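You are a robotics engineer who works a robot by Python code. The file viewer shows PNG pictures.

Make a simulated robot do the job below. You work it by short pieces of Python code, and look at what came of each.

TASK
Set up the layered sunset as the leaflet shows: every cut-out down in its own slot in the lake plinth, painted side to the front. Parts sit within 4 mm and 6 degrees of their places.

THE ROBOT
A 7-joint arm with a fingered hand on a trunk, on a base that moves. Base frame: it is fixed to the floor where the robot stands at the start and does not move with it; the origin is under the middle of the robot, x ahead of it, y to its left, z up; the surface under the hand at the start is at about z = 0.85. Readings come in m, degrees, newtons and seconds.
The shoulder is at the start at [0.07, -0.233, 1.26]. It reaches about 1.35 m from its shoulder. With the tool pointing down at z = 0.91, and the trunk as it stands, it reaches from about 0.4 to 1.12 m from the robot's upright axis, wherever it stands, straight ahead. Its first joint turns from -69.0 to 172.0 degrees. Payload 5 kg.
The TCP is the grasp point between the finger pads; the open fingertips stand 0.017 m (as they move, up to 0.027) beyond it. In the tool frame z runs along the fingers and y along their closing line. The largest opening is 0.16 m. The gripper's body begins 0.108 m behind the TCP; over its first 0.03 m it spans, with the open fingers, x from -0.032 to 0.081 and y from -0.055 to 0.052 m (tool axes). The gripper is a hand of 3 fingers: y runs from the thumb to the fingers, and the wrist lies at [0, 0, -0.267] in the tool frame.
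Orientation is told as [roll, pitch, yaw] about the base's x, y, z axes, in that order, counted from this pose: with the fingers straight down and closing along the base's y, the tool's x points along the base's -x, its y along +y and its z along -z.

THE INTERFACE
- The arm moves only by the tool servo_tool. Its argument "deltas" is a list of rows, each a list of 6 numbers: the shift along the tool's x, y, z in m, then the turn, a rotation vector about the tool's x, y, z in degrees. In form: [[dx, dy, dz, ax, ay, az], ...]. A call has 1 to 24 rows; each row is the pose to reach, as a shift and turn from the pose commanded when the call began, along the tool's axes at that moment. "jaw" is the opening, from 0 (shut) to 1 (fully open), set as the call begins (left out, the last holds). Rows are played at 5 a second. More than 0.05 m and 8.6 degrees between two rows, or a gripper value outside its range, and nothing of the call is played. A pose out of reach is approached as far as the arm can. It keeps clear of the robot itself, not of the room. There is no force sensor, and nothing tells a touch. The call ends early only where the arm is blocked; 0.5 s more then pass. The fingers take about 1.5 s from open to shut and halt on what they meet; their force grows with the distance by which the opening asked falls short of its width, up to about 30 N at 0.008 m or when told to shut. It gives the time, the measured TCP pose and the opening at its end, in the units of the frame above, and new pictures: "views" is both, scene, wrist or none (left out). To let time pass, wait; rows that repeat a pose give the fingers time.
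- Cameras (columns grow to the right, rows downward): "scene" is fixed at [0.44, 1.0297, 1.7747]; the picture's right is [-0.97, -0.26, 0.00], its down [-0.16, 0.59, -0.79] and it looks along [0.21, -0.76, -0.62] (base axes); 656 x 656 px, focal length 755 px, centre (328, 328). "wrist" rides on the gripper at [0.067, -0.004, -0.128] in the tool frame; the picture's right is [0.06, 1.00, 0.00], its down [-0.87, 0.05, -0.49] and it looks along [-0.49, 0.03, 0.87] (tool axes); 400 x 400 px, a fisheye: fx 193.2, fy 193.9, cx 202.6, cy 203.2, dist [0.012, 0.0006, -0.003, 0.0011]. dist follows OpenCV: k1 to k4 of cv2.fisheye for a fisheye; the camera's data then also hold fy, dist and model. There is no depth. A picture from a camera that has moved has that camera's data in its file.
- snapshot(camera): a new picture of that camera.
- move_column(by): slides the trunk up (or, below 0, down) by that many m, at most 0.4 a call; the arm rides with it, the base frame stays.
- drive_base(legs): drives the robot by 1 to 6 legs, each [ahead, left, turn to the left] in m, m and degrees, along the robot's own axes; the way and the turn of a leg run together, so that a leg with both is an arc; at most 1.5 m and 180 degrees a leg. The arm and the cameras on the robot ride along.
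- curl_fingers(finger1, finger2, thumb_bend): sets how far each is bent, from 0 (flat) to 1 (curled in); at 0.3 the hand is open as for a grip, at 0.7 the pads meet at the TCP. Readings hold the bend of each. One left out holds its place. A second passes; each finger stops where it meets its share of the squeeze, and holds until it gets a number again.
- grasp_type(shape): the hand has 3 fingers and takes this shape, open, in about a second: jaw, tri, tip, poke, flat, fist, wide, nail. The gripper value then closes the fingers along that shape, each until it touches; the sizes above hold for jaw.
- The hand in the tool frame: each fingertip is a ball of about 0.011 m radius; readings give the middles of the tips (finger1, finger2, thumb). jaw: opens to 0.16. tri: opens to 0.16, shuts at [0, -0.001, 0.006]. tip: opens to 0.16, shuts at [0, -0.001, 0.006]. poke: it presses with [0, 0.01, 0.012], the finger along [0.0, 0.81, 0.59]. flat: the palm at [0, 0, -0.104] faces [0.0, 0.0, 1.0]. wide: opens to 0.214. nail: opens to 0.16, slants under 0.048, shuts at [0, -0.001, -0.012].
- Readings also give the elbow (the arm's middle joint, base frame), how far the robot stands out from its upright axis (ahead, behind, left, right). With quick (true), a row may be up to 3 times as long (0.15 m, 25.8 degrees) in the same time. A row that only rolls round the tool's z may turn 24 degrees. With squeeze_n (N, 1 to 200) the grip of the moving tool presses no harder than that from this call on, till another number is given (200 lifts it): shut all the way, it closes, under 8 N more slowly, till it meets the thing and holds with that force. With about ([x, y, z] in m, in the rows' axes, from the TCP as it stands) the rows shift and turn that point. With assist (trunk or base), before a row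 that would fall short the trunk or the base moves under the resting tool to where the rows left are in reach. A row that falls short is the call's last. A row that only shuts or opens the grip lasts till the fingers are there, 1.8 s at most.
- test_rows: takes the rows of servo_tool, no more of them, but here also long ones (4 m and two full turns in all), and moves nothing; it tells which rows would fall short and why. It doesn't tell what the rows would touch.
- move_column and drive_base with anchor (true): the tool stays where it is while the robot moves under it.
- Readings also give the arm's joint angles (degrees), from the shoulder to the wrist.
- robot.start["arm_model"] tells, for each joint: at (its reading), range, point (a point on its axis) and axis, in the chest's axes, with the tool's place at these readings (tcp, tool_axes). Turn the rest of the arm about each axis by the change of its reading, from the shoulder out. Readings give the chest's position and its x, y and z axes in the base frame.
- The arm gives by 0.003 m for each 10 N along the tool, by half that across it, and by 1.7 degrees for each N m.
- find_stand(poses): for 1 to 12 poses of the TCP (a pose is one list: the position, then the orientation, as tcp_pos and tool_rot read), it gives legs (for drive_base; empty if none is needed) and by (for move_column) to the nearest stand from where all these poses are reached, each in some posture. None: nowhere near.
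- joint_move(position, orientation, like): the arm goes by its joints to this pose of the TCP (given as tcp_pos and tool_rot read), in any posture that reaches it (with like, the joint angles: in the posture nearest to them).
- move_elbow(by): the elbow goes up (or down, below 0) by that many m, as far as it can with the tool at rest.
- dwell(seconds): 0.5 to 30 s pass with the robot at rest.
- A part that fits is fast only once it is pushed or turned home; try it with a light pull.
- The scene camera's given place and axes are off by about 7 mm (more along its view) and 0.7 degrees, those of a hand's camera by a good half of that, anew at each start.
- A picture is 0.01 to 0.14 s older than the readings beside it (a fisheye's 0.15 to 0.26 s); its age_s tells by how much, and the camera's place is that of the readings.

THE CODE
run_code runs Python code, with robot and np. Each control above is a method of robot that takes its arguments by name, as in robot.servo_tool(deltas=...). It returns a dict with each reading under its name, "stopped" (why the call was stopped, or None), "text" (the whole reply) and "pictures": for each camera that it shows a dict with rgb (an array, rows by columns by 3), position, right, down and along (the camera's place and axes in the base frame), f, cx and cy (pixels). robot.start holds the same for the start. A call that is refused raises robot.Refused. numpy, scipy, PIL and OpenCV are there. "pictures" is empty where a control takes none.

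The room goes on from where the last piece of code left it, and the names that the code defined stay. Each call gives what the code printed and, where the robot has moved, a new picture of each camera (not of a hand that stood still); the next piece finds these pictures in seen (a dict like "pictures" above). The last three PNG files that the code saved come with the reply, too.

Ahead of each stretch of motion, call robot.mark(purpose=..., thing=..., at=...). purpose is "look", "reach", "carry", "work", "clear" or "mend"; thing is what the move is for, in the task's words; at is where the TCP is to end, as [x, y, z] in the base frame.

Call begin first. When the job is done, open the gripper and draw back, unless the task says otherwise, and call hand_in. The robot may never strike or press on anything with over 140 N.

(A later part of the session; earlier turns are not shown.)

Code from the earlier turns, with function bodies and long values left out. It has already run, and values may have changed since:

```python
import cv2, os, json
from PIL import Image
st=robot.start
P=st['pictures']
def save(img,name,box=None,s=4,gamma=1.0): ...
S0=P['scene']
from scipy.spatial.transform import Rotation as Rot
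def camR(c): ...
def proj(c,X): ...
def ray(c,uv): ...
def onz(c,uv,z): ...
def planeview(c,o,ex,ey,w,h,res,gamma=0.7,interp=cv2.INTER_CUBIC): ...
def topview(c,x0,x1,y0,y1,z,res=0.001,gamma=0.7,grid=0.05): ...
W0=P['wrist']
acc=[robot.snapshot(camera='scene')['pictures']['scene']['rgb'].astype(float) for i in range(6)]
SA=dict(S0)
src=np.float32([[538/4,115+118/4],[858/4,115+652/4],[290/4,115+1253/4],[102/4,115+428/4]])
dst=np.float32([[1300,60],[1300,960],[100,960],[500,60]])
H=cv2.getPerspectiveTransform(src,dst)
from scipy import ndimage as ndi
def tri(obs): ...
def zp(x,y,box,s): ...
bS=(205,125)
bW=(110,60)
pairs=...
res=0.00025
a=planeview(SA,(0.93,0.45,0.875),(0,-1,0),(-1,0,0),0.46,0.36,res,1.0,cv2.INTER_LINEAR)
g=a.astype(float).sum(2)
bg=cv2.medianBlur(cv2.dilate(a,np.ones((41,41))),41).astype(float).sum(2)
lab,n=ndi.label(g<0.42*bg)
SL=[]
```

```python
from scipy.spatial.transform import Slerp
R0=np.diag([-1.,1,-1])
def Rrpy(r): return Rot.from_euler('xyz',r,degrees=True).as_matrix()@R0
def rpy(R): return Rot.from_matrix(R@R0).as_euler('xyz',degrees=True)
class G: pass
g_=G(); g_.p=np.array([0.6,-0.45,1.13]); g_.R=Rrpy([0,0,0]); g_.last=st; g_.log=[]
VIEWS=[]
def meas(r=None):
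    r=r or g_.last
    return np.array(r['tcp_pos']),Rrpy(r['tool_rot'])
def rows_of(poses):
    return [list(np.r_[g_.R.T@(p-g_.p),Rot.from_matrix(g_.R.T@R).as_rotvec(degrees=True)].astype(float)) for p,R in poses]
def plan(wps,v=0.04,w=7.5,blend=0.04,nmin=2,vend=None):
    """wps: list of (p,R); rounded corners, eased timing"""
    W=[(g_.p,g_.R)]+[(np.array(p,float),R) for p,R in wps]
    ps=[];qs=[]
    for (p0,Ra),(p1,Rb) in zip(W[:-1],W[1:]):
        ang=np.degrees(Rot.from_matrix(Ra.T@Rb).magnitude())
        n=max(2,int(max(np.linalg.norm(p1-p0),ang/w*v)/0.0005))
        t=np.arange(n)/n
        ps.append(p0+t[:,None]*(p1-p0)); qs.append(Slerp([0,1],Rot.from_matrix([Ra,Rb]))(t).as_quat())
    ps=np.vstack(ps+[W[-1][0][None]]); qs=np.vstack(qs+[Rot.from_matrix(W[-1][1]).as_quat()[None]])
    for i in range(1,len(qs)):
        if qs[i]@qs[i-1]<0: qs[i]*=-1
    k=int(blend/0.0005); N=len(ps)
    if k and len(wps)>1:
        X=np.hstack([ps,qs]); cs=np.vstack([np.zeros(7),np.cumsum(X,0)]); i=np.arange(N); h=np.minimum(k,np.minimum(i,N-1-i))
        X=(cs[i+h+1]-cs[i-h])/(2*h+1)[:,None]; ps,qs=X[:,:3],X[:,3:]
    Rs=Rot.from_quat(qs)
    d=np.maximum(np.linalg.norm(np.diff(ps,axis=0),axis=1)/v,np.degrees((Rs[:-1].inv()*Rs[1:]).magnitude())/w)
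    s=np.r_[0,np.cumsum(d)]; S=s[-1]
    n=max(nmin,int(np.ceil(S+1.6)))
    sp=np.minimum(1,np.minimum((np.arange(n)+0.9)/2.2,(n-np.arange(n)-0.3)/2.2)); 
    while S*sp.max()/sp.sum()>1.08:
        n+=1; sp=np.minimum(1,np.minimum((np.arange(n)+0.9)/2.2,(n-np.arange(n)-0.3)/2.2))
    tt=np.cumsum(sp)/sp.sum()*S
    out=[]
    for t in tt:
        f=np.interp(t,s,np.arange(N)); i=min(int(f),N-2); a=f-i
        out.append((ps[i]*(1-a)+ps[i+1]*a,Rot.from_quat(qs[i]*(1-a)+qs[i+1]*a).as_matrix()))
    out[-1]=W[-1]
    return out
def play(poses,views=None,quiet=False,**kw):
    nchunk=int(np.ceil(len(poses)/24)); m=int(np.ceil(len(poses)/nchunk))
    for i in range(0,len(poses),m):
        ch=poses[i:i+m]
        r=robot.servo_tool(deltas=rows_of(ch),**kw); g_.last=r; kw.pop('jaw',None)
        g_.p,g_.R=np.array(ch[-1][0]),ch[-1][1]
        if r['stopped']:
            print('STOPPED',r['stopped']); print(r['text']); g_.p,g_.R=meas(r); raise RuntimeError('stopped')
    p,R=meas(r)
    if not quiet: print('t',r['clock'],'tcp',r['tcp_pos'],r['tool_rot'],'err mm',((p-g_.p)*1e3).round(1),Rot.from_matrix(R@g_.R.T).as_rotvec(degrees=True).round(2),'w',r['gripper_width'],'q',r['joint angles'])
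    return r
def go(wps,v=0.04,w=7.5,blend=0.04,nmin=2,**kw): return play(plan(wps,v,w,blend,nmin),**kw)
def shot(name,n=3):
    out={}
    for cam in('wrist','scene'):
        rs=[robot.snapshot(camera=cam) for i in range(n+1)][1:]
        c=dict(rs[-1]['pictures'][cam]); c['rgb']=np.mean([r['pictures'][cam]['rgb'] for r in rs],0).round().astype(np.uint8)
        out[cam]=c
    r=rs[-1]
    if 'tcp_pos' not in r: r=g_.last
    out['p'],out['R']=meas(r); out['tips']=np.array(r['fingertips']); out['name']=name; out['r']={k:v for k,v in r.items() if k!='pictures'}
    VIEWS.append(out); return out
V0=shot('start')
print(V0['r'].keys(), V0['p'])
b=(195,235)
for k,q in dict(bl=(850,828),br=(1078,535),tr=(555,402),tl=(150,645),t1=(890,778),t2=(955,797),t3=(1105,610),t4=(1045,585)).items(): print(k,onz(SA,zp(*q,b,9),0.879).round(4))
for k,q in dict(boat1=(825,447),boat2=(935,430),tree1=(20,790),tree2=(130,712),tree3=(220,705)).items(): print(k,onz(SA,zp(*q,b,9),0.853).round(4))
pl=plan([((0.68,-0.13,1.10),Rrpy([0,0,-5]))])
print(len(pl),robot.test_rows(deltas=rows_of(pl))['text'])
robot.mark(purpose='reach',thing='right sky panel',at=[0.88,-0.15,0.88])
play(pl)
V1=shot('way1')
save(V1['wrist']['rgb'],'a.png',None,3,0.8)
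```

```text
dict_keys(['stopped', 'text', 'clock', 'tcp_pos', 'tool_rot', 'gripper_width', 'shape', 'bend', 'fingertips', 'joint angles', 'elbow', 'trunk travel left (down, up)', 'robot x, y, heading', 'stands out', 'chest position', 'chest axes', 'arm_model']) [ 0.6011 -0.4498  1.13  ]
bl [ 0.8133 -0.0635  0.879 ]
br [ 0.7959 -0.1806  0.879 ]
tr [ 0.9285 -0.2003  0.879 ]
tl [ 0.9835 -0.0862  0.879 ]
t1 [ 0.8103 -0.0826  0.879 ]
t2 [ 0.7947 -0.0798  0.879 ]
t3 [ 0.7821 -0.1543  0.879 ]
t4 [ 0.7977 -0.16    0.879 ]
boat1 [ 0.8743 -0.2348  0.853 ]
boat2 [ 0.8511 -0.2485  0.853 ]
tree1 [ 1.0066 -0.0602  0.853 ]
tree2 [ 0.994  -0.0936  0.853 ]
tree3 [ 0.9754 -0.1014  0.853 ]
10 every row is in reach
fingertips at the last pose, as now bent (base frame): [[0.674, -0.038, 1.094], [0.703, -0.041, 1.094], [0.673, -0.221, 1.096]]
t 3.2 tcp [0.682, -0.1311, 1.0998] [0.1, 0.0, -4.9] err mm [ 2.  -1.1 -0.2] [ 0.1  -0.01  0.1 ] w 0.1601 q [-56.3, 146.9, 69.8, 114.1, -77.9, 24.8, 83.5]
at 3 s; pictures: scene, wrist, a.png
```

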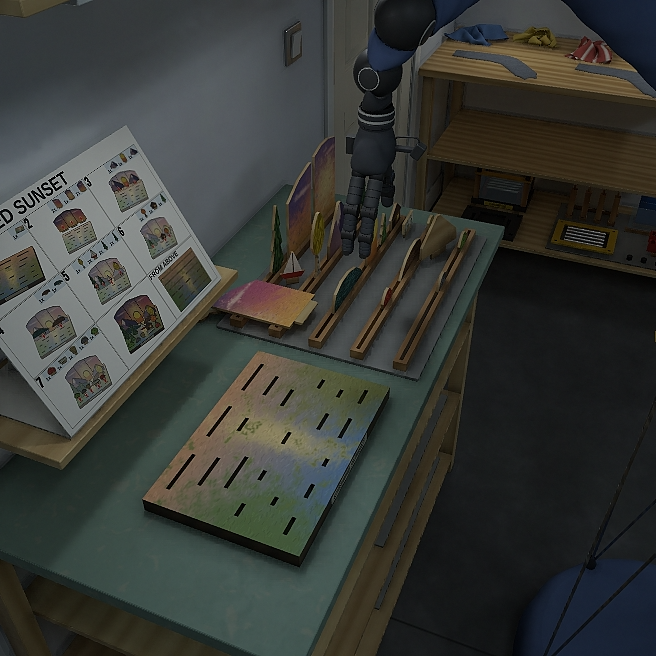

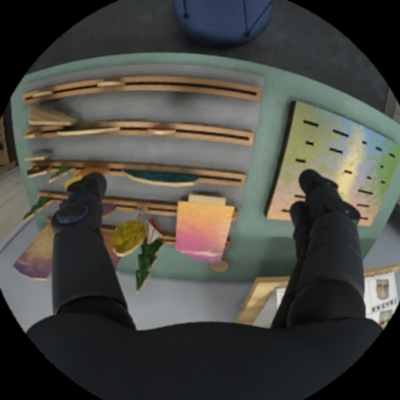

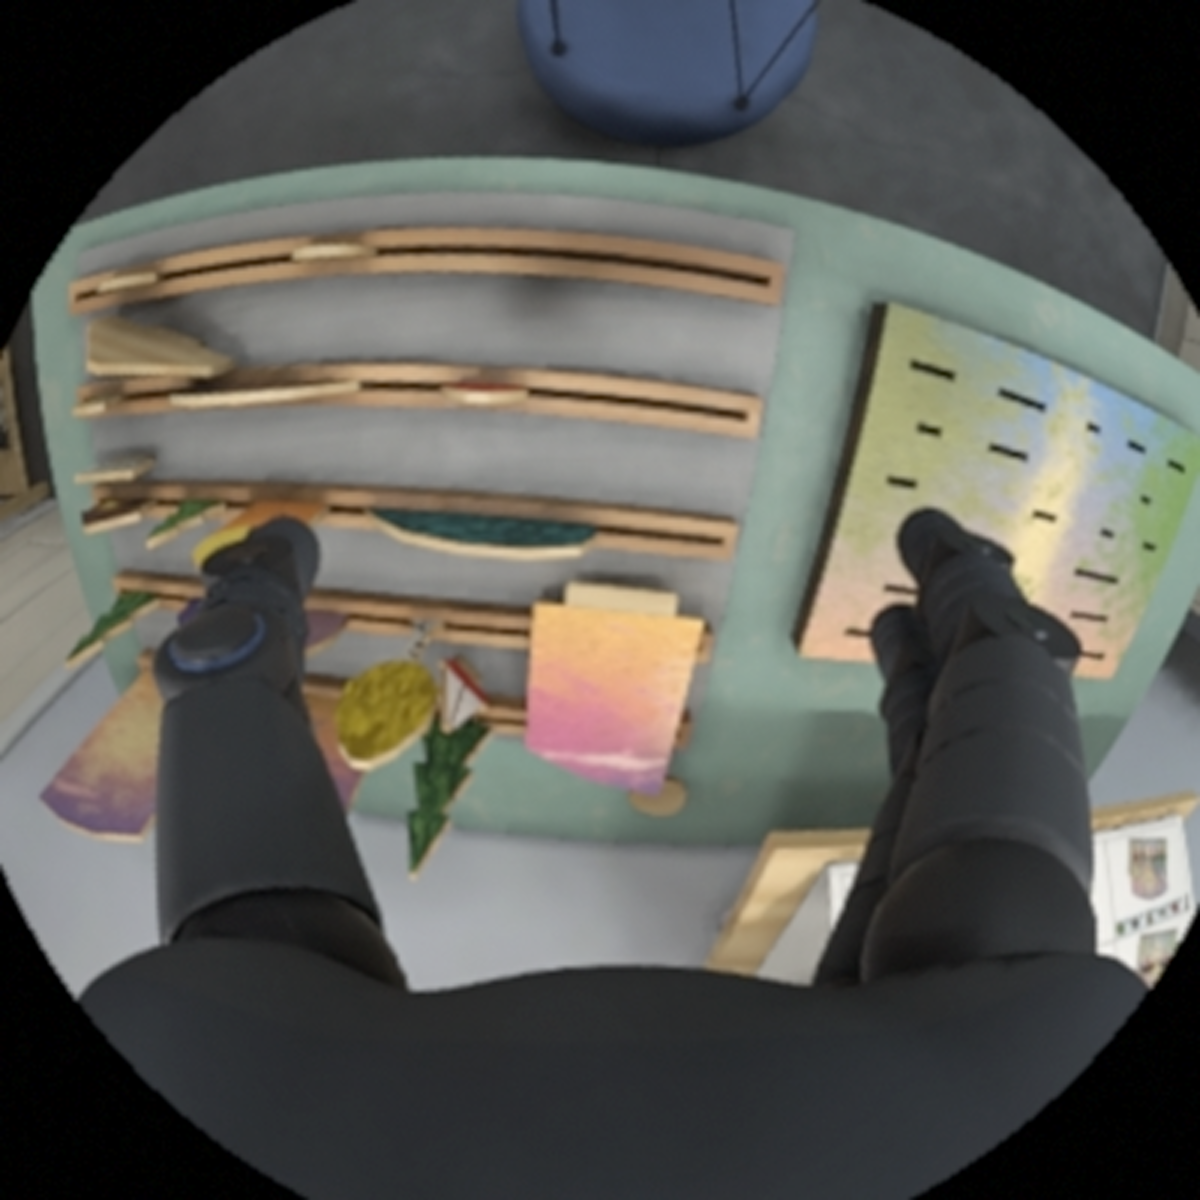

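```python
AM=st['arm_model']; QA=np.array(AM['at']); QR=np.array(AM['range']); AP=np.array(AM['point']); AX=np.array(AM['axis']); AX/=np.linalg.norm(AX,axis=1)[:,None]
def fk(q,chest=(0,0,1.26),hd=0):
    R=Rot.from_euler('z',hd,degrees=True).as_matrix(); t=np.array(chest,float); pts=[];axs=[]
    Rs=Rot.from_rotvec(AX*np.radians(np.array(q)-QA)[:,None]).as_matrix()
    for i in range(7):
        pts.append(R@AP[i]+t); axs.append(R@AX[i])
        t=t+R@(AP[i]-Rs[i]@AP[i]); R=R@Rs[i]
    return R@np.array(AM['tcp'])+t,R@np.array(AM['tool_axes']).T,np.array(pts),np.array(axs)
def ik(p,R,q0,chest,hd=0,it=60):
    q=np.array(q0,float); mid=QR.mean(1); hw=(QR[:,1]-QR[:,0])/2
    for k in range(it):
        pp,RR,pts,axs=fk(q,chest,hd)
        e=np.r_[p-pp,0.3*Rot.from_matrix(R@RR.T).as_rotvec()]
        J=np.vstack([np.cross(axs,pp-pts).T,0.3*axs.T])
        Ji=J.T@np.linalg.inv(J@J.T+1e-4*np.eye(6))
        x=(q-mid)/hw
        dq=Ji@e+((np.eye(7)-Ji@J)@(-0.25*x**5) if k<it-6 else 0)
        dq*=min(1,0.3/max(np.abs(dq).max(),1e-9))
        q=np.clip(q+np.degrees(dq),QR[:,0],QR[:,1])
    return q,np.linalg.norm(e),np.minimum(q-QR[:,0],QR[:,1]-q).min(),pts
q=g_.last['joint angles']; print(fk(q,g_.last['chest position'])[0],g_.last['chest position'],g_.last['elbow'])
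YAW=-8.0
def Rt(yaw,tilt=0):  # tilt: fingers point away from the robot
    return Rot.from_euler('z',YAW,degrees=True).as_matrix()@Rot.from_euler('y',-tilt,degrees=True).as_matrix()@Rot.from_euler('z',yaw,degrees=True).as_matrix()@R0
T={'pinkpick':((0.89,-0.15,0.88),Rt(0)),'pinkput':((0.835,0.088,1.0),Rt(0,90)),'skyLput':((0.868,0.326,1.08),Rt(90)),'skyMpick':((0.87,-0.52,1.06),Rt(90)),
'bushpick':((0.53,-0.47,0.89),Rt(90,15)),'bushput':((0.674,0.38,0.89),Rt(90,15)),'redput':((0.63,0.087,0.89),Rt(90,15)),'mtnB':((0.59,-0.43,0.95),Rt(-90-20,0)),'mtnAput':((0.826,0.31,0.97),Rt(90,15)),'tree':((1.0,-0.08,0.86),Rt(0)),'mid':((0.7,0,1.12),Rt(90,15))}
for ch,hd in [((0,0.0,1.26),0),((0,0.25,1.26),-8),((0.0,0.4,1.26),-8),((-0.08,0.4,1.26),-8),((0.05,0.5,1.26),-8),((0.0,0.35,1.46),-8),((0,0.35,1.1),-8)]:
    print(ch)
    for k,(p,R) in T.items():
        qq,e,m,pts=ik(np.array(p),R,QA,ch,hd); print('   %-9s e=%.3f m=%3.0f'%(k,e,m),qq.round(0),pts[3].round(2))
```

```text
[ 0.68038522 -0.12600039  1.10472897] [0.0068, -0.0046, 1.2585] [0.4836, -0.5139, 1.5215]
(0, 0.0, 1.26)
   pinkpick  e=0.155 m=  0 [-66. 147.  51.  85. -59.  21.  70.] [ 0.52 -0.51  1.44]
   pinkput   e=0.600 m=  0 [-66. 147.  36. 134. -84. -48. 172.] [ 0.52 -0.51  1.43]
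   skyLput   e=0.529 m=  0 [-66. 147.  70.  82. -69.  27.   7.] [ 0.52 -0.5   1.46]
   skyMpick  e=0.000 m=  3 [-49. 144.  26.  78. -60.  39. -48.] [ 0.44 -0.54  1.54]
   bushpick  e=0.000 m=  8 [-26. 116.   4. 136. -50. -13. -30.] [ 0.21 -0.73  1.47]
   bushput   e=0.571 m=  0 [-66. 147.  71. 112. -70.  -6.  42.] [ 0.52 -0.5   1.45]
   redput    e=0.253 m=  0 [-66. 147.  67. 124. -70.  -9.  29.] [ 0.52 -0.5   1.45]
   mtnB      e=0.011 m=  0 [-39. 124.  26. 124. -61.  13. 172.] [ 0.3  -0.68  1.5 ]
   mtnAput   e=0.511 m=  0 [-66. 147.  71.  97. -70.   2.  20.] [ 0.52 -0.5   1.45]
   tree      e=0.329 m=  0 [-66. 147.  48.  70. -56.  28.  69.] [ 0.52 -0.51  1.44]
   mid       e=0.116 m=  0 [-54. 147.  70. 116. -73.  13.  11.] [ 0.47 -0.5   1.55]
(0, 0.25, 1.26)
   pinkpick  e=0.120 m=  0 [-66. 147.  43.  76. -57.  27.  51.] [ 0.44 -0.33  1.44]
   pinkput   e=0.222 m=  0 [-66. 147.  43. 123. -23. -99.  68.] [ 0.44 -0.33  1.44]
   skyLput   e=0.390 m=  0 [-65. 147.  69.  85. -71.  27.  -7.] [ 0.44 -0.32  1.47]
   skyMpick  e=0.100 m=  0 [-60. 147.   8.  50. -44.  61. -60.] [ 0.42 -0.34  1.47]
   bushpick  e=0.000 m= 31 [-21. 111.  -2. 113. -47.   2. -60.] [ 0.07 -0.52  1.44]
   bushput   e=0.389 m=  0 [-66. 147.  70. 118. -68.  -9.  27.] [ 0.44 -0.32  1.45]
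   redput    e=0.065 m=  0 [-66. 147.  59. 127. -63. -11.   5.] [ 0.44 -0.32  1.45]
   mtnB      e=0.000 m= 23 [-39. 124.  18. 103. -59.  20. 145.] [ 0.2  -0.47  1.5 ]
   mtnAput   e=0.347 m=  0 [-66. 147.  70. 101. -69.   1.   4.] [ 0.44 -0.32  1.45]
   tree      e=0.304 m=  0 [-66. 147.  42.  63. -53.  34.  53.] [ 0.44 -0.33  1.44]
   mid       e=0.005 m=  0 [-44. 147.  54. 118. -62.  15.  -9.] [ 0.35 -0.31  1.6 ]
(0.0, 0.4, 1.26)
   pinkpick  e=0.079 m=  0 [-66. 147.  33.  67. -52.  35.  42.] [ 0.44 -0.18  1.43]
   pinkput   e=0.163 m=  0 [-66. 147.  33. 120. -67. -96. 120.] [ 0.44 -0.18  1.43]
   skyLput   e=0.269 m=  0 [-64. 147.  65.  84. -73.  28. -19.] [ 0.43 -0.17  1.47]
   skyMpick  e=0.138 m=  0 [-66. 147.  -8.  21.   3.  82. -29.] [ 0.43 -0.2   1.42]
   bushpick  e=0.000 m= 37 [-21. 110.  -7.  96. -45.  13. -74.] [ 0.06 -0.37  1.43]
   bushput   e=0.231 m=  0 [-66. 147.  66. 120. -67.  -9.  14.] [ 0.44 -0.17  1.45]
   redput    e=0.000 m=  4 [-56. 143.  40. 127. -50.  -9. -10.] [ 0.39 -0.2   1.5 ]
   mtnB      e=0.000 m= 23 [-40. 124.  12.  86. -58.  28. 130.] [ 0.2  -0.32  1.48]
   mtnAput   e=0.197 m=  0 [-66. 147.  67. 101. -67.   2.  -8.] [ 0.44 -0.17  1.45]
   tree      e=0.267 m=  0 [-66. 147.  30.  55. -46.  43.  48.] [ 0.44 -0.18  1.43]
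   mid       e=0.000 m=  8 [-37. 139.  41. 115. -58.  16. -24.] [ 0.27 -0.22  1.59]
(-0.08, 0.4, 1.26)
   pinkpick  e=0.207 m=  0 [-66. 147.  27.  54. -45.  45.  44.] [ 0.36 -0.18  1.43]
   pinkput   e=0.297 m=  0 [-66. 147.  20. 115. -39. -89. 107.] [ 0.36 -0.19  1.43]
   skyLput   e=0.351 m=  0 [-65. 147.  62.  74. -73.  31. -24.] [ 0.36 -0.17  1.46]
   skyMpick  e=0.314 m=  0 [-64. 147.  -7.  22.   0.  81. -30.] [ 0.35 -0.2   1.42]
   bushpick  e=0.000 m= 28 [-38. 117.   5.  89. -39.  18. -68.] [ 0.07 -0.35  1.45]
   bushput   e=0.260 m=  0 [-66. 147.  65. 110. -64.  -6.   6.] [ 0.36 -0.17  1.45]
   redput    e=0.000 m=  1 [-59. 146.  42. 117. -49.  -4. -15.] [ 0.34 -0.18  1.48]
   mtnB      e=0.000 m= 15 [-51. 130.  18.  75. -56.  33. 130.] [ 0.2  -0.29  1.47]
   mtnAput   e=0.259 m=  0 [-66. 147.  65.  91. -65.   5. -14.] [ 0.36 -0.17  1.45]
   tree      e=0.387 m=  0 [-66. 147.  19.  46. -30.  53.  59.] [ 0.36 -0.19  1.43]
   mid       e=0.000 m=  4 [-44. 143.  43. 104. -59.  18. -28.] [ 0.25 -0.19  1.58]
(0.05, 0.5, 1.26)
   pinkpick  e=0.001 m=  0 [-66. 147.  26.  68. -48.  36.  38.] [ 0.49 -0.09  1.43]
   pinkput   e=0.245 m=  0 [-66. 133.  29. 125.  84. -55. -49.] [ 0.4  -0.18  1.4 ]
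   skyLput   e=0.151 m=  0 [-60. 147.  63.  90. -73.  28. -22.] [ 0.47 -0.07  1.49]
   skyMpick  e=0.298 m=  0 [-66. 141.  -1.   2.   3.  95. -36.] [ 0.45 -0.14  1.41]
   bushpick  e=0.000 m= 38 [-16. 109. -16.  86. -43.  20. -83.] [ 0.09 -0.27  1.42]
   bushput   e=0.112 m=  0 [-66. 147.  62. 127. -65. -11.  10.] [ 0.49 -0.07  1.45]
   redput    e=0.000 m= 14 [-48. 133.  28. 130. -46. -10. -21.] [ 0.34 -0.17  1.5 ]
   mtnB      e=0.000 m= 25 [-38. 122.   4.  78. -56.  32. 120.] [ 0.23 -0.23  1.48]
   mtnAput   e=0.075 m=  0 [-64. 147.  60. 108. -63.   2. -10.] [ 0.49 -0.07  1.46]
   tree      e=0.185 m=  0 [-66. 147.  25.  55. -43.  44.  43.] [ 0.49 -0.09  1.43]
   mid       e=0.000 m= 16 [-28. 131.  29. 117. -58.  16. -33.] [ 0.23 -0.17  1.59]
(0.0, 0.35, 1.46)
   pinkpick  e=0.258 m=  0 [-66. 147.  27.  69. -34.  28.  54.] [ 0.44 -0.23  1.63]
   pinkput   e=0.402 m=  0 [ -66.  147.   28.  115.  -38. -109.  101.] [ 0.44 -0.23  1.63]
   skyLput   e=0.345 m=  0 [-66. 147.  60.  88. -60.  18. -10.] [ 0.44 -0.22  1.65]
   skyMpick  e=0.193 m=  0 [-66. 147.  -2.  39.  -7.  62. -36.] [ 0.43 -0.25  1.62]
   bushpick  e=0.000 m= 12 [-54. 114.   3.  95. -22.   4. -65.] [ 0.17 -0.42  1.57]
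   bushput   e=0.419 m=  0 [-66. 147.  54. 118. -55. -24.  18.] [ 0.44 -0.22  1.64]
   redput    e=0.145 m=  0 [-66. 147.  35. 120. -38. -23.  -9.] [ 0.44 -0.23  1.63]
   mtnB      e=0.000 m=  6 [-60. 124.  17.  88. -42.  18. 139.] [ 0.27 -0.38  1.59]
   mtnAput   e=0.349 m=  0 [-66. 147.  55. 102. -53.  -9.  -1.] [ 0.44 -0.22  1.64]
   tree      e=0.411 m=  0 [-66. 147.  29.  59. -32.  33.  58.] [ 0.44 -0.23  1.63]
   mid       e=0.000 m=  5 [-55. 142.  40. 118. -49.  -2. -17.] [ 0.38 -0.26  1.7 ]
(0, 0.35, 1.1)
   pinkpick  e=0.081 m=  0 [-60. 147.  40.  69. -66.  38.  38.] [ 0.42 -0.23  1.32]
   pinkput   e=0.067 m=  0 [-52. 147.  32. 128. -12. -82.  61.] [ 0.39 -0.22  1.38]
   skyLput   e=0.327 m=  0 [-53. 147.  64.  80. -76.  40. -20.] [ 0.39 -0.21  1.39]
   skyMpick  e=0.093 m=  0 [-64. 147. -13.  24.  12.  90. -18.] [ 0.42 -0.25  1.28]
   bushpick  e=0.000 m= 28 [ -6. 119. -10. 102. -52.  20. -68.] [ 0.03 -0.38  1.36]
   bushput   e=0.227 m=  0 [-62. 147.  75. 118. -72.   5.  16.] [ 0.43 -0.22  1.33]
   redput    e=0.000 m=  2 [-45. 145.  50. 128. -58.   6.  -4.] [ 0.34 -0.23  1.42]
   mtnB      e=0.000 m= 16 [-27. 131.   8.  90. -65.  36. 131.] [ 0.17 -0.33  1.42]
   mtnAput   e=0.228 m=  0 [-60. 147.  72.  98. -73.  13.  -6.] [ 0.42 -0.22  1.35]
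   tree      e=0.255 m=  0 [-66. 147.  39.  54. -64.  43.  39.] [ 0.44 -0.23  1.27]
   mid       e=0.000 m=  3 [-29. 144.  46. 109. -65.  30. -24.] [ 0.24 -0.22  1.51]
at 3 s; pictures: none, as the robot has not moved
```

```python
import time
rng=np.random.default_rng(0)
seeds=[QA,[60,40,-40,90,0,0,0],[120,40,-110,90,-40,30,0],[100,60,-90,90,60,-60,0],[40,80,-30,100,-60,20,0],[90,20,-60,70,-70,70,0],[30,30,0,90,0,80,0],[30,30,0,90,0,-80,0]]
t0=time.time()
for ch,hd in [((0,0.0,1.26),0),((0.05,0.3,1.26),-8),((0.1,0.3,1.26),20)]:
    print(ch,hd)
    for k,(p,R) in T.items():
        sols=[ik(np.array(p),R,s,ch,hd,40) for s in seeds]
        sols=sorted([s for s in sols if s[1]<0.003],key=lambda s:-s[2])
        out=[];
        for s in sols:
            if all(np.abs(s[0]-o[0]).max()>40 for o in out): out.append(s)
        for qq,e,m,pts in out[:3]: print('   %-9s m=%3.0f'%(k,m),qq.round(0),pts[3].round(2))
        if not out: print('   ',k,'none')
print(time.time()-t0)
print(robot.find_stand(poses=[list(map(float,np.r_[p,rpy(R)])) for p,R in T.values()])['text'])
```

```text
(0, 0.0, 1.26) 0
   pinkpick  m= 13 [ 103.   24. -117.   80.  -71.   15.   64.] [ 0.58 -0.43  1.36]
   pinkput   m= 16 [  19.   -7.  -48.  109.   65.  -27. -117.] [ 0.27 -0.14  0.75]
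   pinkput   m=  8 [  91.   13. -120.  112.   -4. -107.   34.] [ 0.62 -0.32  1.26]
    skyLput none
   skyMpick  m=  3 [ 120.   44. -128.   73.  -81.   25.  -58.] [ 0.45 -0.59  1.46]
   skyMpick  m=  3 [-49. 144.  26.  78. -60.  39. -48.] [ 0.44 -0.54  1.54]
   bushpick  m=  8 [-26. 115.   5. 136. -51. -13. -30.] [ 0.21 -0.73  1.47]
   bushpick  m=  5 [ 93.  84. -97. 135. -79. -15. -32.] [ 0.16 -0.78  1.27]
   bushput   m=  3 [ 106.  -20. -111.   81.  -71.    5.   19.] [ 0.57 -0.01  1.39]
   redput    m= 17 [ 110.    8. -116.  118.  -67.   -6.   26.] [ 0.6  -0.27  1.44]
   mtnB      m=  1 [ 115.   68. -116.  123.  -83.    7.  171.] [ 0.29 -0.73  1.35]
   mtnAput   m= 10 [ 109.  -13. -113.   70.  -71.   12.    2.] [ 0.58 -0.06  1.42]
   tree      m= 11 [  97.    8. -118.   50.  -73.   23.   52.] [ 0.62 -0.27  1.31]
   tree      m=  0 [  51.   -8.   -3.   64.   -5. -115.  -70.] [ 0.52 -0.15  0.94]
   mid       m= 15 [ 129.   20. -114.  115.  -69.   15.   11.] [ 0.49 -0.38  1.59]
(0.05, 0.3, 1.26) -8
   pinkpick  m= 11 [ 102.   36. -117.   78.  -73.   14.   42.] [ 0.5  -0.3   1.35]
   pinkput   m= 19 [ 22.  26. -51. 125.  58. -43. -93.] [ 0.26 -0.18  0.79]
   skyLput   m= 16 [ 121.    2. -118.   81.  -68.   34.  -11.] [0.57 0.01 1.53]
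   skyMpick  m=  0 [ 110.   34. -141.   32.  -84.   42.  -98.] [ 0.5  -0.29  1.4 ]
   bushpick  m= 32 [ -5. 110. -19. 112. -46.   4. -66.] [ 0.06 -0.47  1.44]
   bushpick  m= 15 [ 49.  94. -55. 110. -69.  -4. -73.] [ 0.02 -0.49  1.28]
   bushput   m= 18 [ 110.    1. -114.  115.  -66.   -5.   22.] [0.62 0.02 1.44]
   redput    m= 11 [ 108.   36. -116.  133.  -70.  -14.    4.] [ 0.5  -0.29  1.4 ]
   mtnB      m= 24 [-31. 121.  10. 103. -60.  20. 140.] [ 0.2  -0.43  1.49]
   mtnAput   m= 17 [ 113.    8. -113.  101.  -67.    4.    2.] [ 0.59 -0.05  1.47]
   tree      m= 11 [  98.   21. -117.   55.  -73.   20.   36.] [ 0.59 -0.17  1.32]
   mid       m= 10 [ 130.   43. -115.  123.  -74.   11.  -12.] [ 0.37 -0.34  1.53]
   mid       m=  5 [-38. 142.  48. 124. -60.  14. -10.] [ 0.34 -0.29  1.61]
(0.1, 0.3, 1.26) 20
   pinkpick  m= 29 [-29. 118.  -1. 104. -52.  16.  55.] [ 0.56 -0.3   1.48]
   pinkput   m=  2 [ -13.   27.  -12.  142.   58.  -37. -103.] [ 0.25 -0.15  0.76]
   skyLput   m=  9 [ 126.   39. -122.  108.  -75.   24.    2.] [ 0.71 -0.07  1.52]
   skyLput   m=  1 [-45. 146.  44. 109. -62.  29.   5.] [ 0.68 -0.04  1.59]
   skyMpick  m= 24 [-11. 123. -33.  71. -55.  45. -73.] [ 0.49 -0.31  1.54]
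   skyMpick  m= 11 [-25. 136. -53.  77.  -4.  54. -40.] [ 0.55 -0.21  1.6 ]
   bushpick  m= 12 [ 25. 135. -92. 118. -10.  10. -67.] [ 0.24 -0.34  1.6 ]
   bushput   m=  9 [ 113.   26. -122.  135.  -71.  -11.   43.] [0.77 0.08 1.45]
    redput none
   mtnB      m= 19 [ 40. 128. -72. 113. -57.  17. 133.] [ 0.21 -0.39  1.51]
   mtnAput   m= 10 [ 118.   41. -120.  124.  -74.   -3.   17.] [ 0.73 -0.08  1.46]
   mtnAput   m=  2 [-51. 145.  44. 124. -60.   1.  19.] [ 0.7  -0.04  1.54]
   tree      m= 17 [-49. 128.  12.  91. -46.  23.  59.] [ 0.66 -0.2   1.47]
   tree      m=  5 [ 101.   69. -112.   86.  -79.    5.   45.] [ 0.64 -0.29  1.3 ]
   mid       m=  2 [ 10. 128.  -2. 142. -62.  14.  -6.] [ 0.37 -0.32  1.61]
5.493707656860352
solution.py:74: UserWarning: Gimbal lock detected. Setting third angle to zero since it is not possible to uniquely determine all angles.
legs: [[0.075, 0.075, 0.0]]
by: 0.0
at 3 s; pictures: scene, wrist
```

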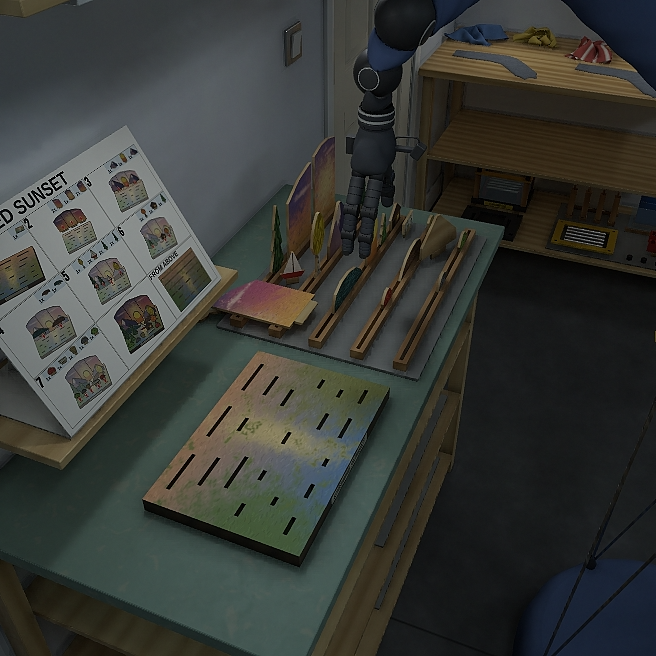

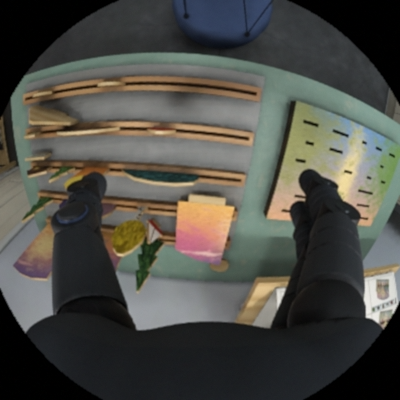

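```python
nv=np.array([np.cos(np.radians(YAW)),np.sin(np.radians(YAW)),0]); uv_=np.array([-nv[1],nv[0],0]); zv=np.array([0,0,1.])
T['mid']=((0.76,0,1.05),Rt(90,15))
T['treeput']=((0.72,-0.2,0.94),Rt(0,90))
def score(ch,hd,verbose=False):
    ms=[]
    for k,(p,R) in T.items():
        qq,e,m,pts=ik(np.array(p),R,[-10,120,-10,100,-50,10,0],ch,hd,30)
        m=m-e*300; ms.append(m)
        if verbose: print('   %-9s e=%.3f m=%3.0f'%(k,e,m),qq.round(0),pts[3].round(2),pts[4].round(2))
    return np.array(ms)
res_=[]
t0=time.time()
for n0 in(0.0,0.08,0.15):
  for u0 in(0.25,0.4,0.55):
    for hd in(10,25,40):
      for z in(1.0,1.15,1.3):
        ch=n0*nv+u0*uv_+z*zv; s=score(ch,hd); res_.append((np.sort(s)[:3].mean(),s.min(),n0,u0,hd,z,list(T)[s.argmin()]))
res_.sort(reverse=True)
for r in res_[:12]: print(r)
print(time.time()-t0)
_,_,n0,u0,hd,z,_=res_[0]; score(n0*nv+u0*uv_+z*zv,hd,True)
Image.fromarray(np.hstack([topview(V1['wrist'],-0.3,0.7,-0.5,0.5,0.25,0.002,0.6,0.1),topview(SA,-0.3,0.7,-0.5,0.5,0.25,0.002,0.5,0.1)])).save('a.png')
```

```text
(np.float64(1.0016097483714341), np.float64(-2.433780055925567), 0.0, 0.55, 10, 1.15, 'skyMpick')
(np.float64(-3.795225508364425), np.float64(-9.162954386647076), 0.0, 0.55, 25, 1.0, 'skyMpick')
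(np.float64(-4.285617217370374), np.float64(-11.13313285381859), 0.08, 0.55, 10, 1.3, 'bushput')
(np.float64(-4.5000744551528555), np.float64(-9.156431408267096), 0.0, 0.55, 10, 1.0, 'skyMpick')
(np.float64(-4.749332210361271), np.float64(-15.564163037839197), 0.0, 0.55, 25, 1.15, 'bushput')
(np.float64(-5.481576595448128), np.float64(-11.260994366364189), 0.0, 0.4, 25, 1.3, 'treeput')
(np.float64(-6.960408273413415), np.float64(-12.570782389557506), 0.0, 0.4, 10, 1.15, 'skyLput')
(np.float64(-7.862710415073965), np.float64(-16.48978922823845), 0.0, 0.4, 25, 1.0, 'pinkput')
(np.float64(-8.54777734198755), np.float64(-21.01710333667254), 0.0, 0.55, 25, 1.3, 'pinkput')
(np.float64(-8.587498667428543), np.float64(-19.14163933831006), 0.0, 0.55, 40, 1.3, 'bushput')
(np.float64(-9.197115884930252), np.float64(-20.067691140384277), 0.0, 0.4, 10, 1.3, 'bushput')
(np.float64(-9.994795274008995), np.float64(-16.451302444216516), 0.0, 0.25, 25, 1.15, 'redput')
14.855903148651123
   pinkpick  e=0.000 m= 21 [-36. 126.   1.  79. -54.  36.  31.] [ 0.48 -0.07  1.4 ] [ 0.87 -0.1   1.22]
   pinkput   e=0.000 m=  7 [ 36.  95. -74. 137.  58. -49. -36.] [ 0.28 -0.22  1.17] [0.5  0.08 0.96]
   skyLput   e=0.000 m=  3 [-33. 144.  34. 102. -66.  39. -20.] [0.51 0.08 1.53] [0.82 0.35 1.42]
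   skyMpick  e=0.054 m= -2 [-52. 122. -33.  19.  -0.  88. -43.] [ 0.51 -0.12  1.23] [ 0.76 -0.45  1.33]
   bushpick  e=0.000 m= 22 [ 23. 125. -72.  85. -30.  35. -81.] [ 0.16 -0.16  1.43] [ 0.44 -0.4   1.22]
   bushput   e=0.000 m=  2 [-40. 139.  39. 142. -59.  -2.  15.] [0.54 0.04 1.47] [0.58 0.39 1.24]
   redput    e=0.000 m=  5 [ 10. 120. -21. 139. -55.  -0. -27.] [ 0.25 -0.15  1.43] [0.54 0.1  1.24]
   mtnB      e=0.000 m= 25 [  6. 122. -47.  76. -59.  41. 110.] [ 0.26 -0.15  1.43] [ 0.6  -0.37  1.29]
   mtnAput   e=0.000 m= 12 [-34. 135.  33. 122. -59.  11.  -7.] [0.5  0.   1.48] [0.72 0.33 1.31]
   tree      e=0.000 m= 12 [-52. 135.  10.  67. -50.  42.  37.] [0.58 0.   1.37] [ 0.97 -0.02  1.2 ]
   mid       e=0.000 m= 21 [  6. 126.  -9. 116. -59.  21. -41.] [ 0.26 -0.11  1.48] [0.65 0.04 1.39]
   treeput   e=0.000 m= 25 [  48.  115. -104.  119.   56.  -16.   -7.] [ 0.12 -0.21  1.28] [ 0.36 -0.18  0.94]
at 3 s; pictures: a.png
```

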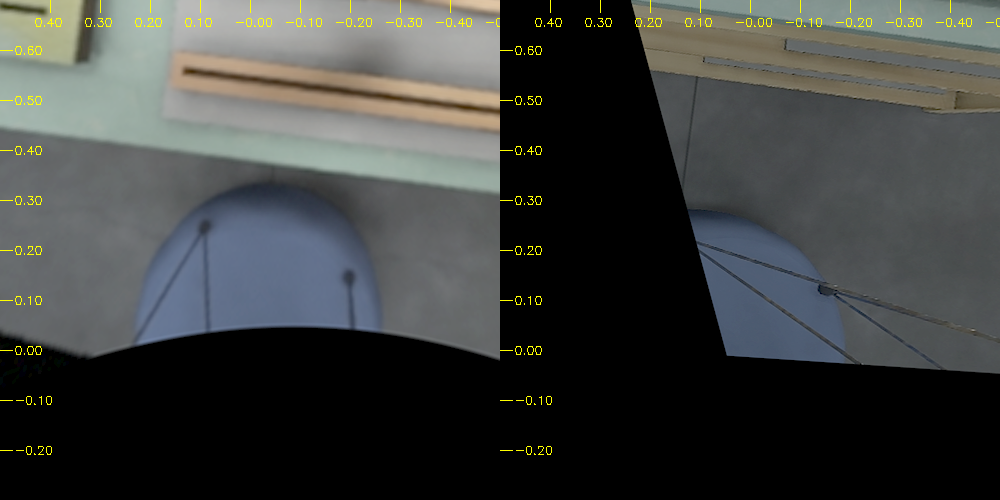

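```python
T['skyMpick']=((0.868,-0.51,1.06),Rt(90,10)); T['pineM']=((0.785,-0.54,0.98),Rt(90,12)); T['skyLput']=((0.868,0.326,1.06),Rt(90,10))
T['bushput']=((0.674,0.38,0.9),Rt(90,12));T['redput']=((0.63,0.087,0.9),Rt(90,12));T['reedput']=((0.655,0.25,0.9),Rt(90,12))
sd=[[-10,120,-10,100,-50,10,0],[100,50,-110,100,-70,10,0]]
def score(ch,hd,verbose=False,sds=sd):
    ms=[]
    for k,(p,R) in T.items():
        row=[]
        for s in sds:
            qq,e,m,pts=ik(np.array(p),R,s,ch,hd,25)
            row.append(m-e*300)
            if verbose: print('   %-9s e=%.3f m=%3.0f'%(k,e,m),qq.round(0),pts[3].round(2),pts[4].round(2))
        ms.append(row)
    return np.array(ms)
res_=[];t0=time.time()
for n0 in(-0.03,0.02,0.07):
  for u0 in(0.4,0.48,0.56):
    for hd in(5,15,25):
      for z in(1.15,1.25,1.35):
        ch=n0*nv+u0*uv_+z*zv; s=score(ch,hd,sds=sd[:1])[:,0]; res_.append((round(np.sort(s)[:3].mean(),1),round(s.min(),1),n0,u0,hd,z,list(T)[s.argmin()]))
res_.sort(reverse=True)
for r in res_[:12]: print(r)
print(time.time()-t0)
_,_,n0,u0,hd,z,_=res_[0]; score(n0*nv+u0*uv_+z*zv,hd,True)
```

```text
(np.float64(5.9), np.float64(5.2), -0.03, 0.48, 15, 1.25, 'reedput')
(np.float64(5.1), np.float64(4.1), -0.03, 0.48, 15, 1.15, 'reedput')
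(np.float64(4.5), np.float64(2.1), -0.03, 0.56, 15, 1.25, 'skyMpick')
(np.float64(3.5), np.float64(3.0), 0.02, 0.56, 5, 1.25, 'reedput')
(np.float64(3.2), np.float64(1.8), 0.02, 0.56, 5, 1.15, 'reedput')
(np.float64(2.7), np.float64(2.0), -0.03, 0.56, 25, 1.25, 'reedput')
(np.float64(2.2), np.float64(0.1), -0.03, 0.48, 25, 1.15, 'reedput')
(np.float64(1.7), np.float64(-1.6), -0.03, 0.4, 15, 1.25, 'bushput')
(np.float64(1.6), np.float64(0.4), -0.03, 0.4, 15, 1.15, 'bushput')
(np.float64(1.0), np.float64(-6.1), -0.03, 0.56, 15, 1.15, 'skyMpick')
(np.float64(0.4), np.float64(-3.4), 0.02, 0.56, 15, 1.25, 'reedput')
(np.float64(0.3), np.float64(-0.5), 0.07, 0.56, 5, 1.35, 'bushput')
14.864793539047241
   pinkpick  e=0.000 m= 24 [-42. 122.   3.  80. -50.  30.  38.] [ 0.5  -0.12  1.45] [ 0.87 -0.11  1.23]
   pinkpick  e=0.000 m=  0 [ 104.   75. -111.   73.  -84.    6.   21.] [ 0.47 -0.19  1.28] [ 0.89 -0.14  1.24]
   pinkput   e=0.000 m=  8 [ 18.  83. -63. 131.  76. -46. -52.] [ 0.35 -0.24  1.16] [0.5  0.09 0.95]
   pinkput   e=0.000 m=  4 [ 50.  83. -98. 131.  80. -47. -52.] [ 0.38 -0.24  1.18] [0.5  0.09 0.95]
   skyLput   e=0.000 m=  7 [-41. 140.  35. 109. -60.  18.  -8.] [0.55 0.02 1.57] [0.78 0.34 1.41]
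   skyLput   e=0.000 m=  6 [ 125.   49. -121.  108.  -78.   11.  -13.] [ 0.58 -0.03  1.47] [0.79 0.34 1.41]
   skyMpick  e=0.000 m= 26 [-40. 121. -25.  42. -29.  62. -66.] [ 0.48 -0.14  1.44] [ 0.79 -0.42  1.36]
   skyMpick  e=0.289 m=  0 [ 126.   62. -147.   18.  -75.   62. -111.] [ 0.53 -0.13  1.4 ] [ 0.85 -0.39  1.48]
   bushpick  e=0.000 m= 24 [ 23. 123. -82.  92. -18.  26. -73.] [ 0.19 -0.22  1.51] [ 0.43 -0.42  1.23]
   bushpick  e=0.000 m= 25 [ 70. 120. -88.  88. -59.  12. -95.] [ 0.06 -0.27  1.34] [ 0.44 -0.44  1.24]
   bushput   e=0.000 m=  6 [-52. 141.  38. 135. -55.  -7.  17.] [0.61 0.05 1.51] [0.61 0.39 1.25]
   bushput   e=0.000 m=  9 [ 112.   49. -119.  134.  -75.   -9.   16.] [ 0.62 -0.01  1.39] [0.61 0.39 1.25]
   redput    e=0.000 m=  7 [ -7. 116. -14. 137. -53.  -8. -21.] [ 0.35 -0.2   1.48] [0.57 0.09 1.25]
   redput    e=0.012 m=  0 [ 89.  92. -89. 137. -84. -11. -22.] [ 0.33 -0.26  1.25] [0.57 0.09 1.26]
   mtnB      e=0.000 m= 25 [ 21. 117. -57.  83. -59.  29. 116.] [ 0.23 -0.23  1.47] [ 0.59 -0.38  1.3 ]
   mtnB      e=0.552 m=  0 [  91.   96.  -79.   52.  -84.   13. -172.] [ 0.28 -0.27  1.26] [ 0.63 -0.51  1.33]
   mtnAput   e=0.000 m= 11 [-44. 136.  32. 119. -55.   2.  -2.] [ 0.56 -0.    1.53] [0.73 0.32 1.32]
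   mtnAput   e=0.000 m=  7 [ 117.   55. -117.  118.  -77.   -4.   -7.] [ 0.58 -0.07  1.4 ] [0.74 0.32 1.32]
   tree      e=0.000 m=  7 [-59. 132.  11.  68. -43.  38.  45.] [ 0.6  -0.03  1.42] [ 0.97 -0.03  1.2 ]
   tree      e=0.000 m=  5 [  99.   60. -114.   58.  -79.   13.   21.] [ 0.58 -0.1   1.29] [ 1.   -0.06  1.22]
   mid       e=0.000 m= 24 [  1. 122. -12. 120. -56.  11. -33.] [ 0.31 -0.18  1.55] [0.66 0.02 1.39]
   mid       e=0.116 m=  0 [115.  88. -95. 117. -84.  -2. -39.] [ 0.36 -0.25  1.28] [0.67 0.01 1.41]
   treeput   e=0.000 m= 11 [  42.  104. -112.  116.   73.  -22.  -14.] [ 0.22 -0.28  1.32] [ 0.36 -0.18  0.93]
   treeput   e=0.000 m=  6 [ 102.  123. -141.  118.   39.  -12.  -24.] [ 0.02 -0.26  1.16] [ 0.36 -0.17  0.93]
   pineM     e=0.000 m= 33 [-23. 114. -32.  52. -34.  49. -75.] [ 0.4  -0.2   1.43] [ 0.71 -0.46  1.3 ]
   pineM     e=0.016 m=  0 [ 111.   80. -104.   25.  -84.    2. -123.] [ 0.42 -0.22  1.29] [ 0.71 -0.53  1.33]
   reedput   e=0.000 m=  5 [-39. 129.  21. 139. -53.  -9.   3.] [ 0.52 -0.07  1.51] [0.6  0.26 1.26]
   reedput   e=0.000 m=  4 [ 111.   68. -116.  138.  -80.  -11.    2.] [ 0.51 -0.15  1.33] [0.6  0.26 1.26]
at 3 s; pictures: none, as the robot has not moved
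```

```python
for n0,u0,hd,z in[(-0.06,0.5,17,1.26),(-0.08,0.48,18,1.26),(-0.06,0.46,20,1.26),(-0.05,0.52,15,1.26)]:
    s=score(n0*nv+u0*uv_+z*zv,hd,sds=sd[:1])[:,0]; print(n0,u0,hd,dict(zip(T,s.round(0).astype(int).tolist())))
Image.fromarray(np.hstack([topview(V1['wrist'],-0.5,1.2,-0.5,1.5,0.0,0.003,0.5,0.2),topview(W0,-0.5,1.2,-0.5,1.5,0.0,0.003,0.5,0.2)])).save('a.png')
```

```text
-0.06 0.5 17 {'pinkpick': 21, 'pinkput': 11, 'skyLput': 10, 'skyMpick': 17, 'bushpick': 26, 'bushput': 10, 'redput': 11, 'mtnB': 25, 'mtnAput': 14, 'tree': 4, 'mid': 26, 'treeput': 11, 'pineM': 33, 'reedput': 8}
-0.08 0.48 18 {'pinkpick': 19, 'pinkput': 13, 'skyLput': 9, 'skyMpick': 16, 'bushpick': 26, 'bushput': 9, 'redput': 12, 'mtnB': 25, 'mtnAput': 13, 'tree': 2, 'mid': 26, 'treeput': 11, 'pineM': 33, 'reedput': 10}
-0.06 0.46 20 {'pinkpick': 26, 'pinkput': 5, 'skyLput': 10, 'skyMpick': 29, 'bushpick': 23, 'bushput': 9, 'redput': 9, 'mtnB': 26, 'mtnAput': 13, 'tree': 7, 'mid': 25, 'treeput': 8, 'pineM': 36, 'reedput': 7}
-0.05 0.52 15 {'pinkpick': 20, 'pinkput': 13, 'skyLput': 10, 'skyMpick': 12, 'bushpick': 27, 'bushput': 9, 'redput': 11, 'mtnB': 25, 'mtnAput': 13, 'tree': 4, 'mid': 26, 'treeput': 12, 'pineM': 27, 'reedput': 8}
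at 3 s; pictures: a.png
```

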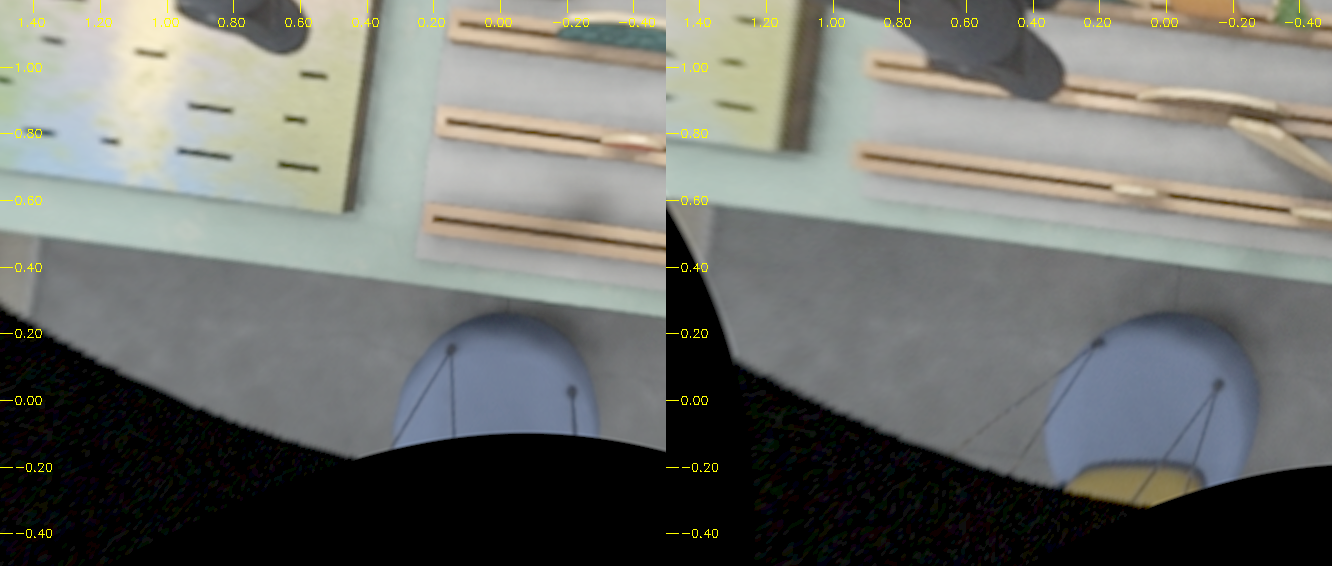

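```python
robot.mark(purpose='reach',thing='right sky panel (stand that reaches rack and plinth)',at=[0.68,-0.13,1.10])
r=robot.drive_base(legs=[[0.082,0.479,18]],anchor=True); g_.last=r; print(r['text'])
V2=shot('way2')
```

```text
clock: 13.1
tcp_pos: [0.6856, -0.1358, 1.0986]
tool_rot: [0.1, 0.1, -4.5]
gripper_width: 0.1601
shape: jaw
bend: [0.3, 0.3, 0.3]
fingertips: [[0.0143, 0.0902, 0.0057], [-0.0154, 0.0895, 0.0061], [-0.001, -0.0922, 0.0038]]
joint angles: [21.0, 115.5, -22.7, 105.3, -83.7, 22.6, 29.9]
elbow: [0.2636, -0.228, 1.4874]
trunk travel left (down, up): [-0.651, 0.289]
robot x, y, heading: [0.0042, 0.4741, 18.3]
stands out: [0.516, 0.28, 0.28, 0.895]
chest position: [0.01, 0.4671, 1.2598]
chest axes: [[0.9482, 0.3177, -0.0016], [-0.3177, 0.9482, 0.0064], [0.0036, -0.0055, 1.0]]
at 13 s; pictures: scene, wrist
```

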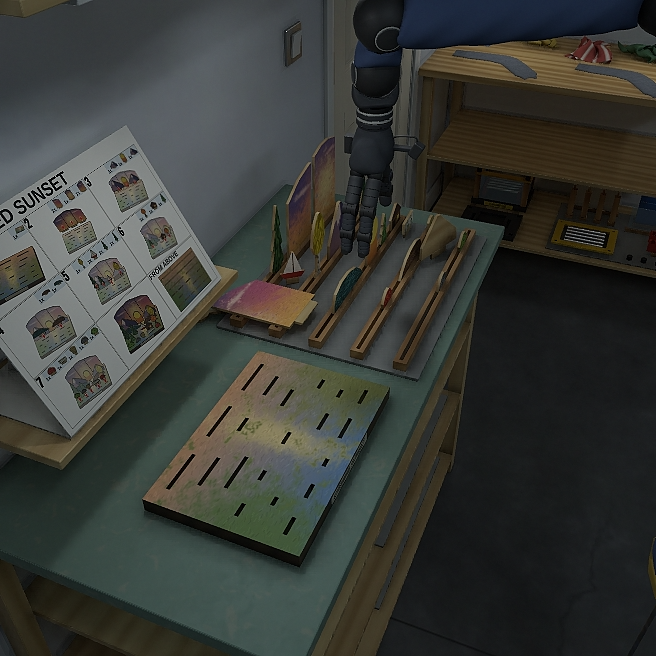

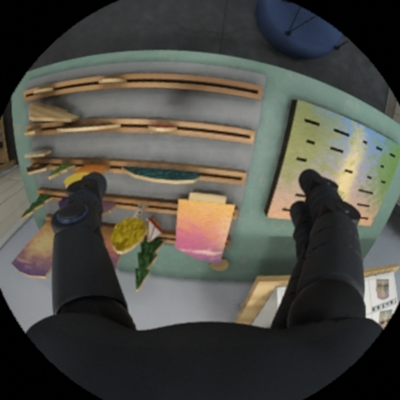

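```python
g_.p,g_.R=meas()
SL2=[s for s in SL if 0.0055<s[3]<0.007 and 6.5<s[4]<9 ]
print(len(SL2))
names=['skyL','skyM','skyR','mtnA','sun','mtnB','teal','brown','pineT','pineM','boat','birch','pineS','cabin','gbush','orange','rock','reeds','fence','rbush']
SLOT0={k:np.array([s[0],s[1],0.875]) for k,s in zip(names,SL2)}; SLEN={k:s[2] for k,s in zip(names,SL2)}
SPIX={k:proj(SA,v) for k,v in SLOT0.items()}
def nu(X): X=np.asarray(X); return np.stack([X@nv,X@uv_,X[...,2]],-1)
def xyz(n,u,z): return n*nv+u*uv_+z*zv
for k in names: print(k,(nu(SLOT0[k])*1e3).round(1),round(SLEN[k]*1e3,1))
def nuview(c,n0,n1,u0,u1,z,res=0.0005,gamma=0.7,grid=0.02):
    a=planeview(c,xyz(n1,u1,z),-uv_,-nv,u1-u0,n1-n0,res,gamma).copy()
    if grid:
        for x in np.arange(np.ceil(n0/grid)*grid,n1,grid):
            r=int(round((n1-x)/res)); cv2.line(a,(0,r),(12,r),(255,255,0),1); cv2.putText(a,'%d'%round(x*1e3),(14,r+4),0,0.35,(255,255,0),1)
        for y in np.arange(np.ceil(u0/grid)*grid,u1,grid):
            r=int(round((u1-y)/res)); cv2.line(a,(r,0),(r,12),(255,255,0),1); cv2.putText(a,'%d'%round(y*1e3),(r-12,24),0,0.35,(255,255,0),1)
    return a
for f,c in zip('abc',[V1['wrist'],V2['wrist'],SA]): Image.fromarray(nuview(c,0.5,1.08,-0.25,0.55,0.875,0.0006)).save(f+'.png')
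```

```text
20
skyL [814.3 443.4 875. ] 77.1
skyM [814.3 323.2 875. ] 76.9
skyR [814.3 202.9 875. ] 76.3
mtnA [774.3 426.3 875. ] 60.4
sun [774.3 315.1 875. ] 32.2
mtnB [774.4 210.8 875. ] 52.4
teal [734.4 410.9 875. ] 68.6
brown [734.5 228.  875. ] 44.3
pineT [694.4 473.2 875. ] 24.8
pineM [694.4 400.9 875. ] 20.7
boat [694.4 314.8 875. ] 28.0
birch [694.6 172.6 875. ] 24.0
pineS [654.4 438.7 875. ] 16.6
cabin [654.5 256.5 875. ] 40.5
gbush [614.3 470.6 875. ] 32.5
orange [654.5 182.3 875. ] 20.1
rock [614.4 400.5 875. ] 28.2
reeds [614.4 338.2 875. ] 16.7
fence [614.5 256.1 875. ] 48.4
rbush [614.5 174.  875. ] 36.6
at 13 s; pictures: a.png, b.png, c.png
```

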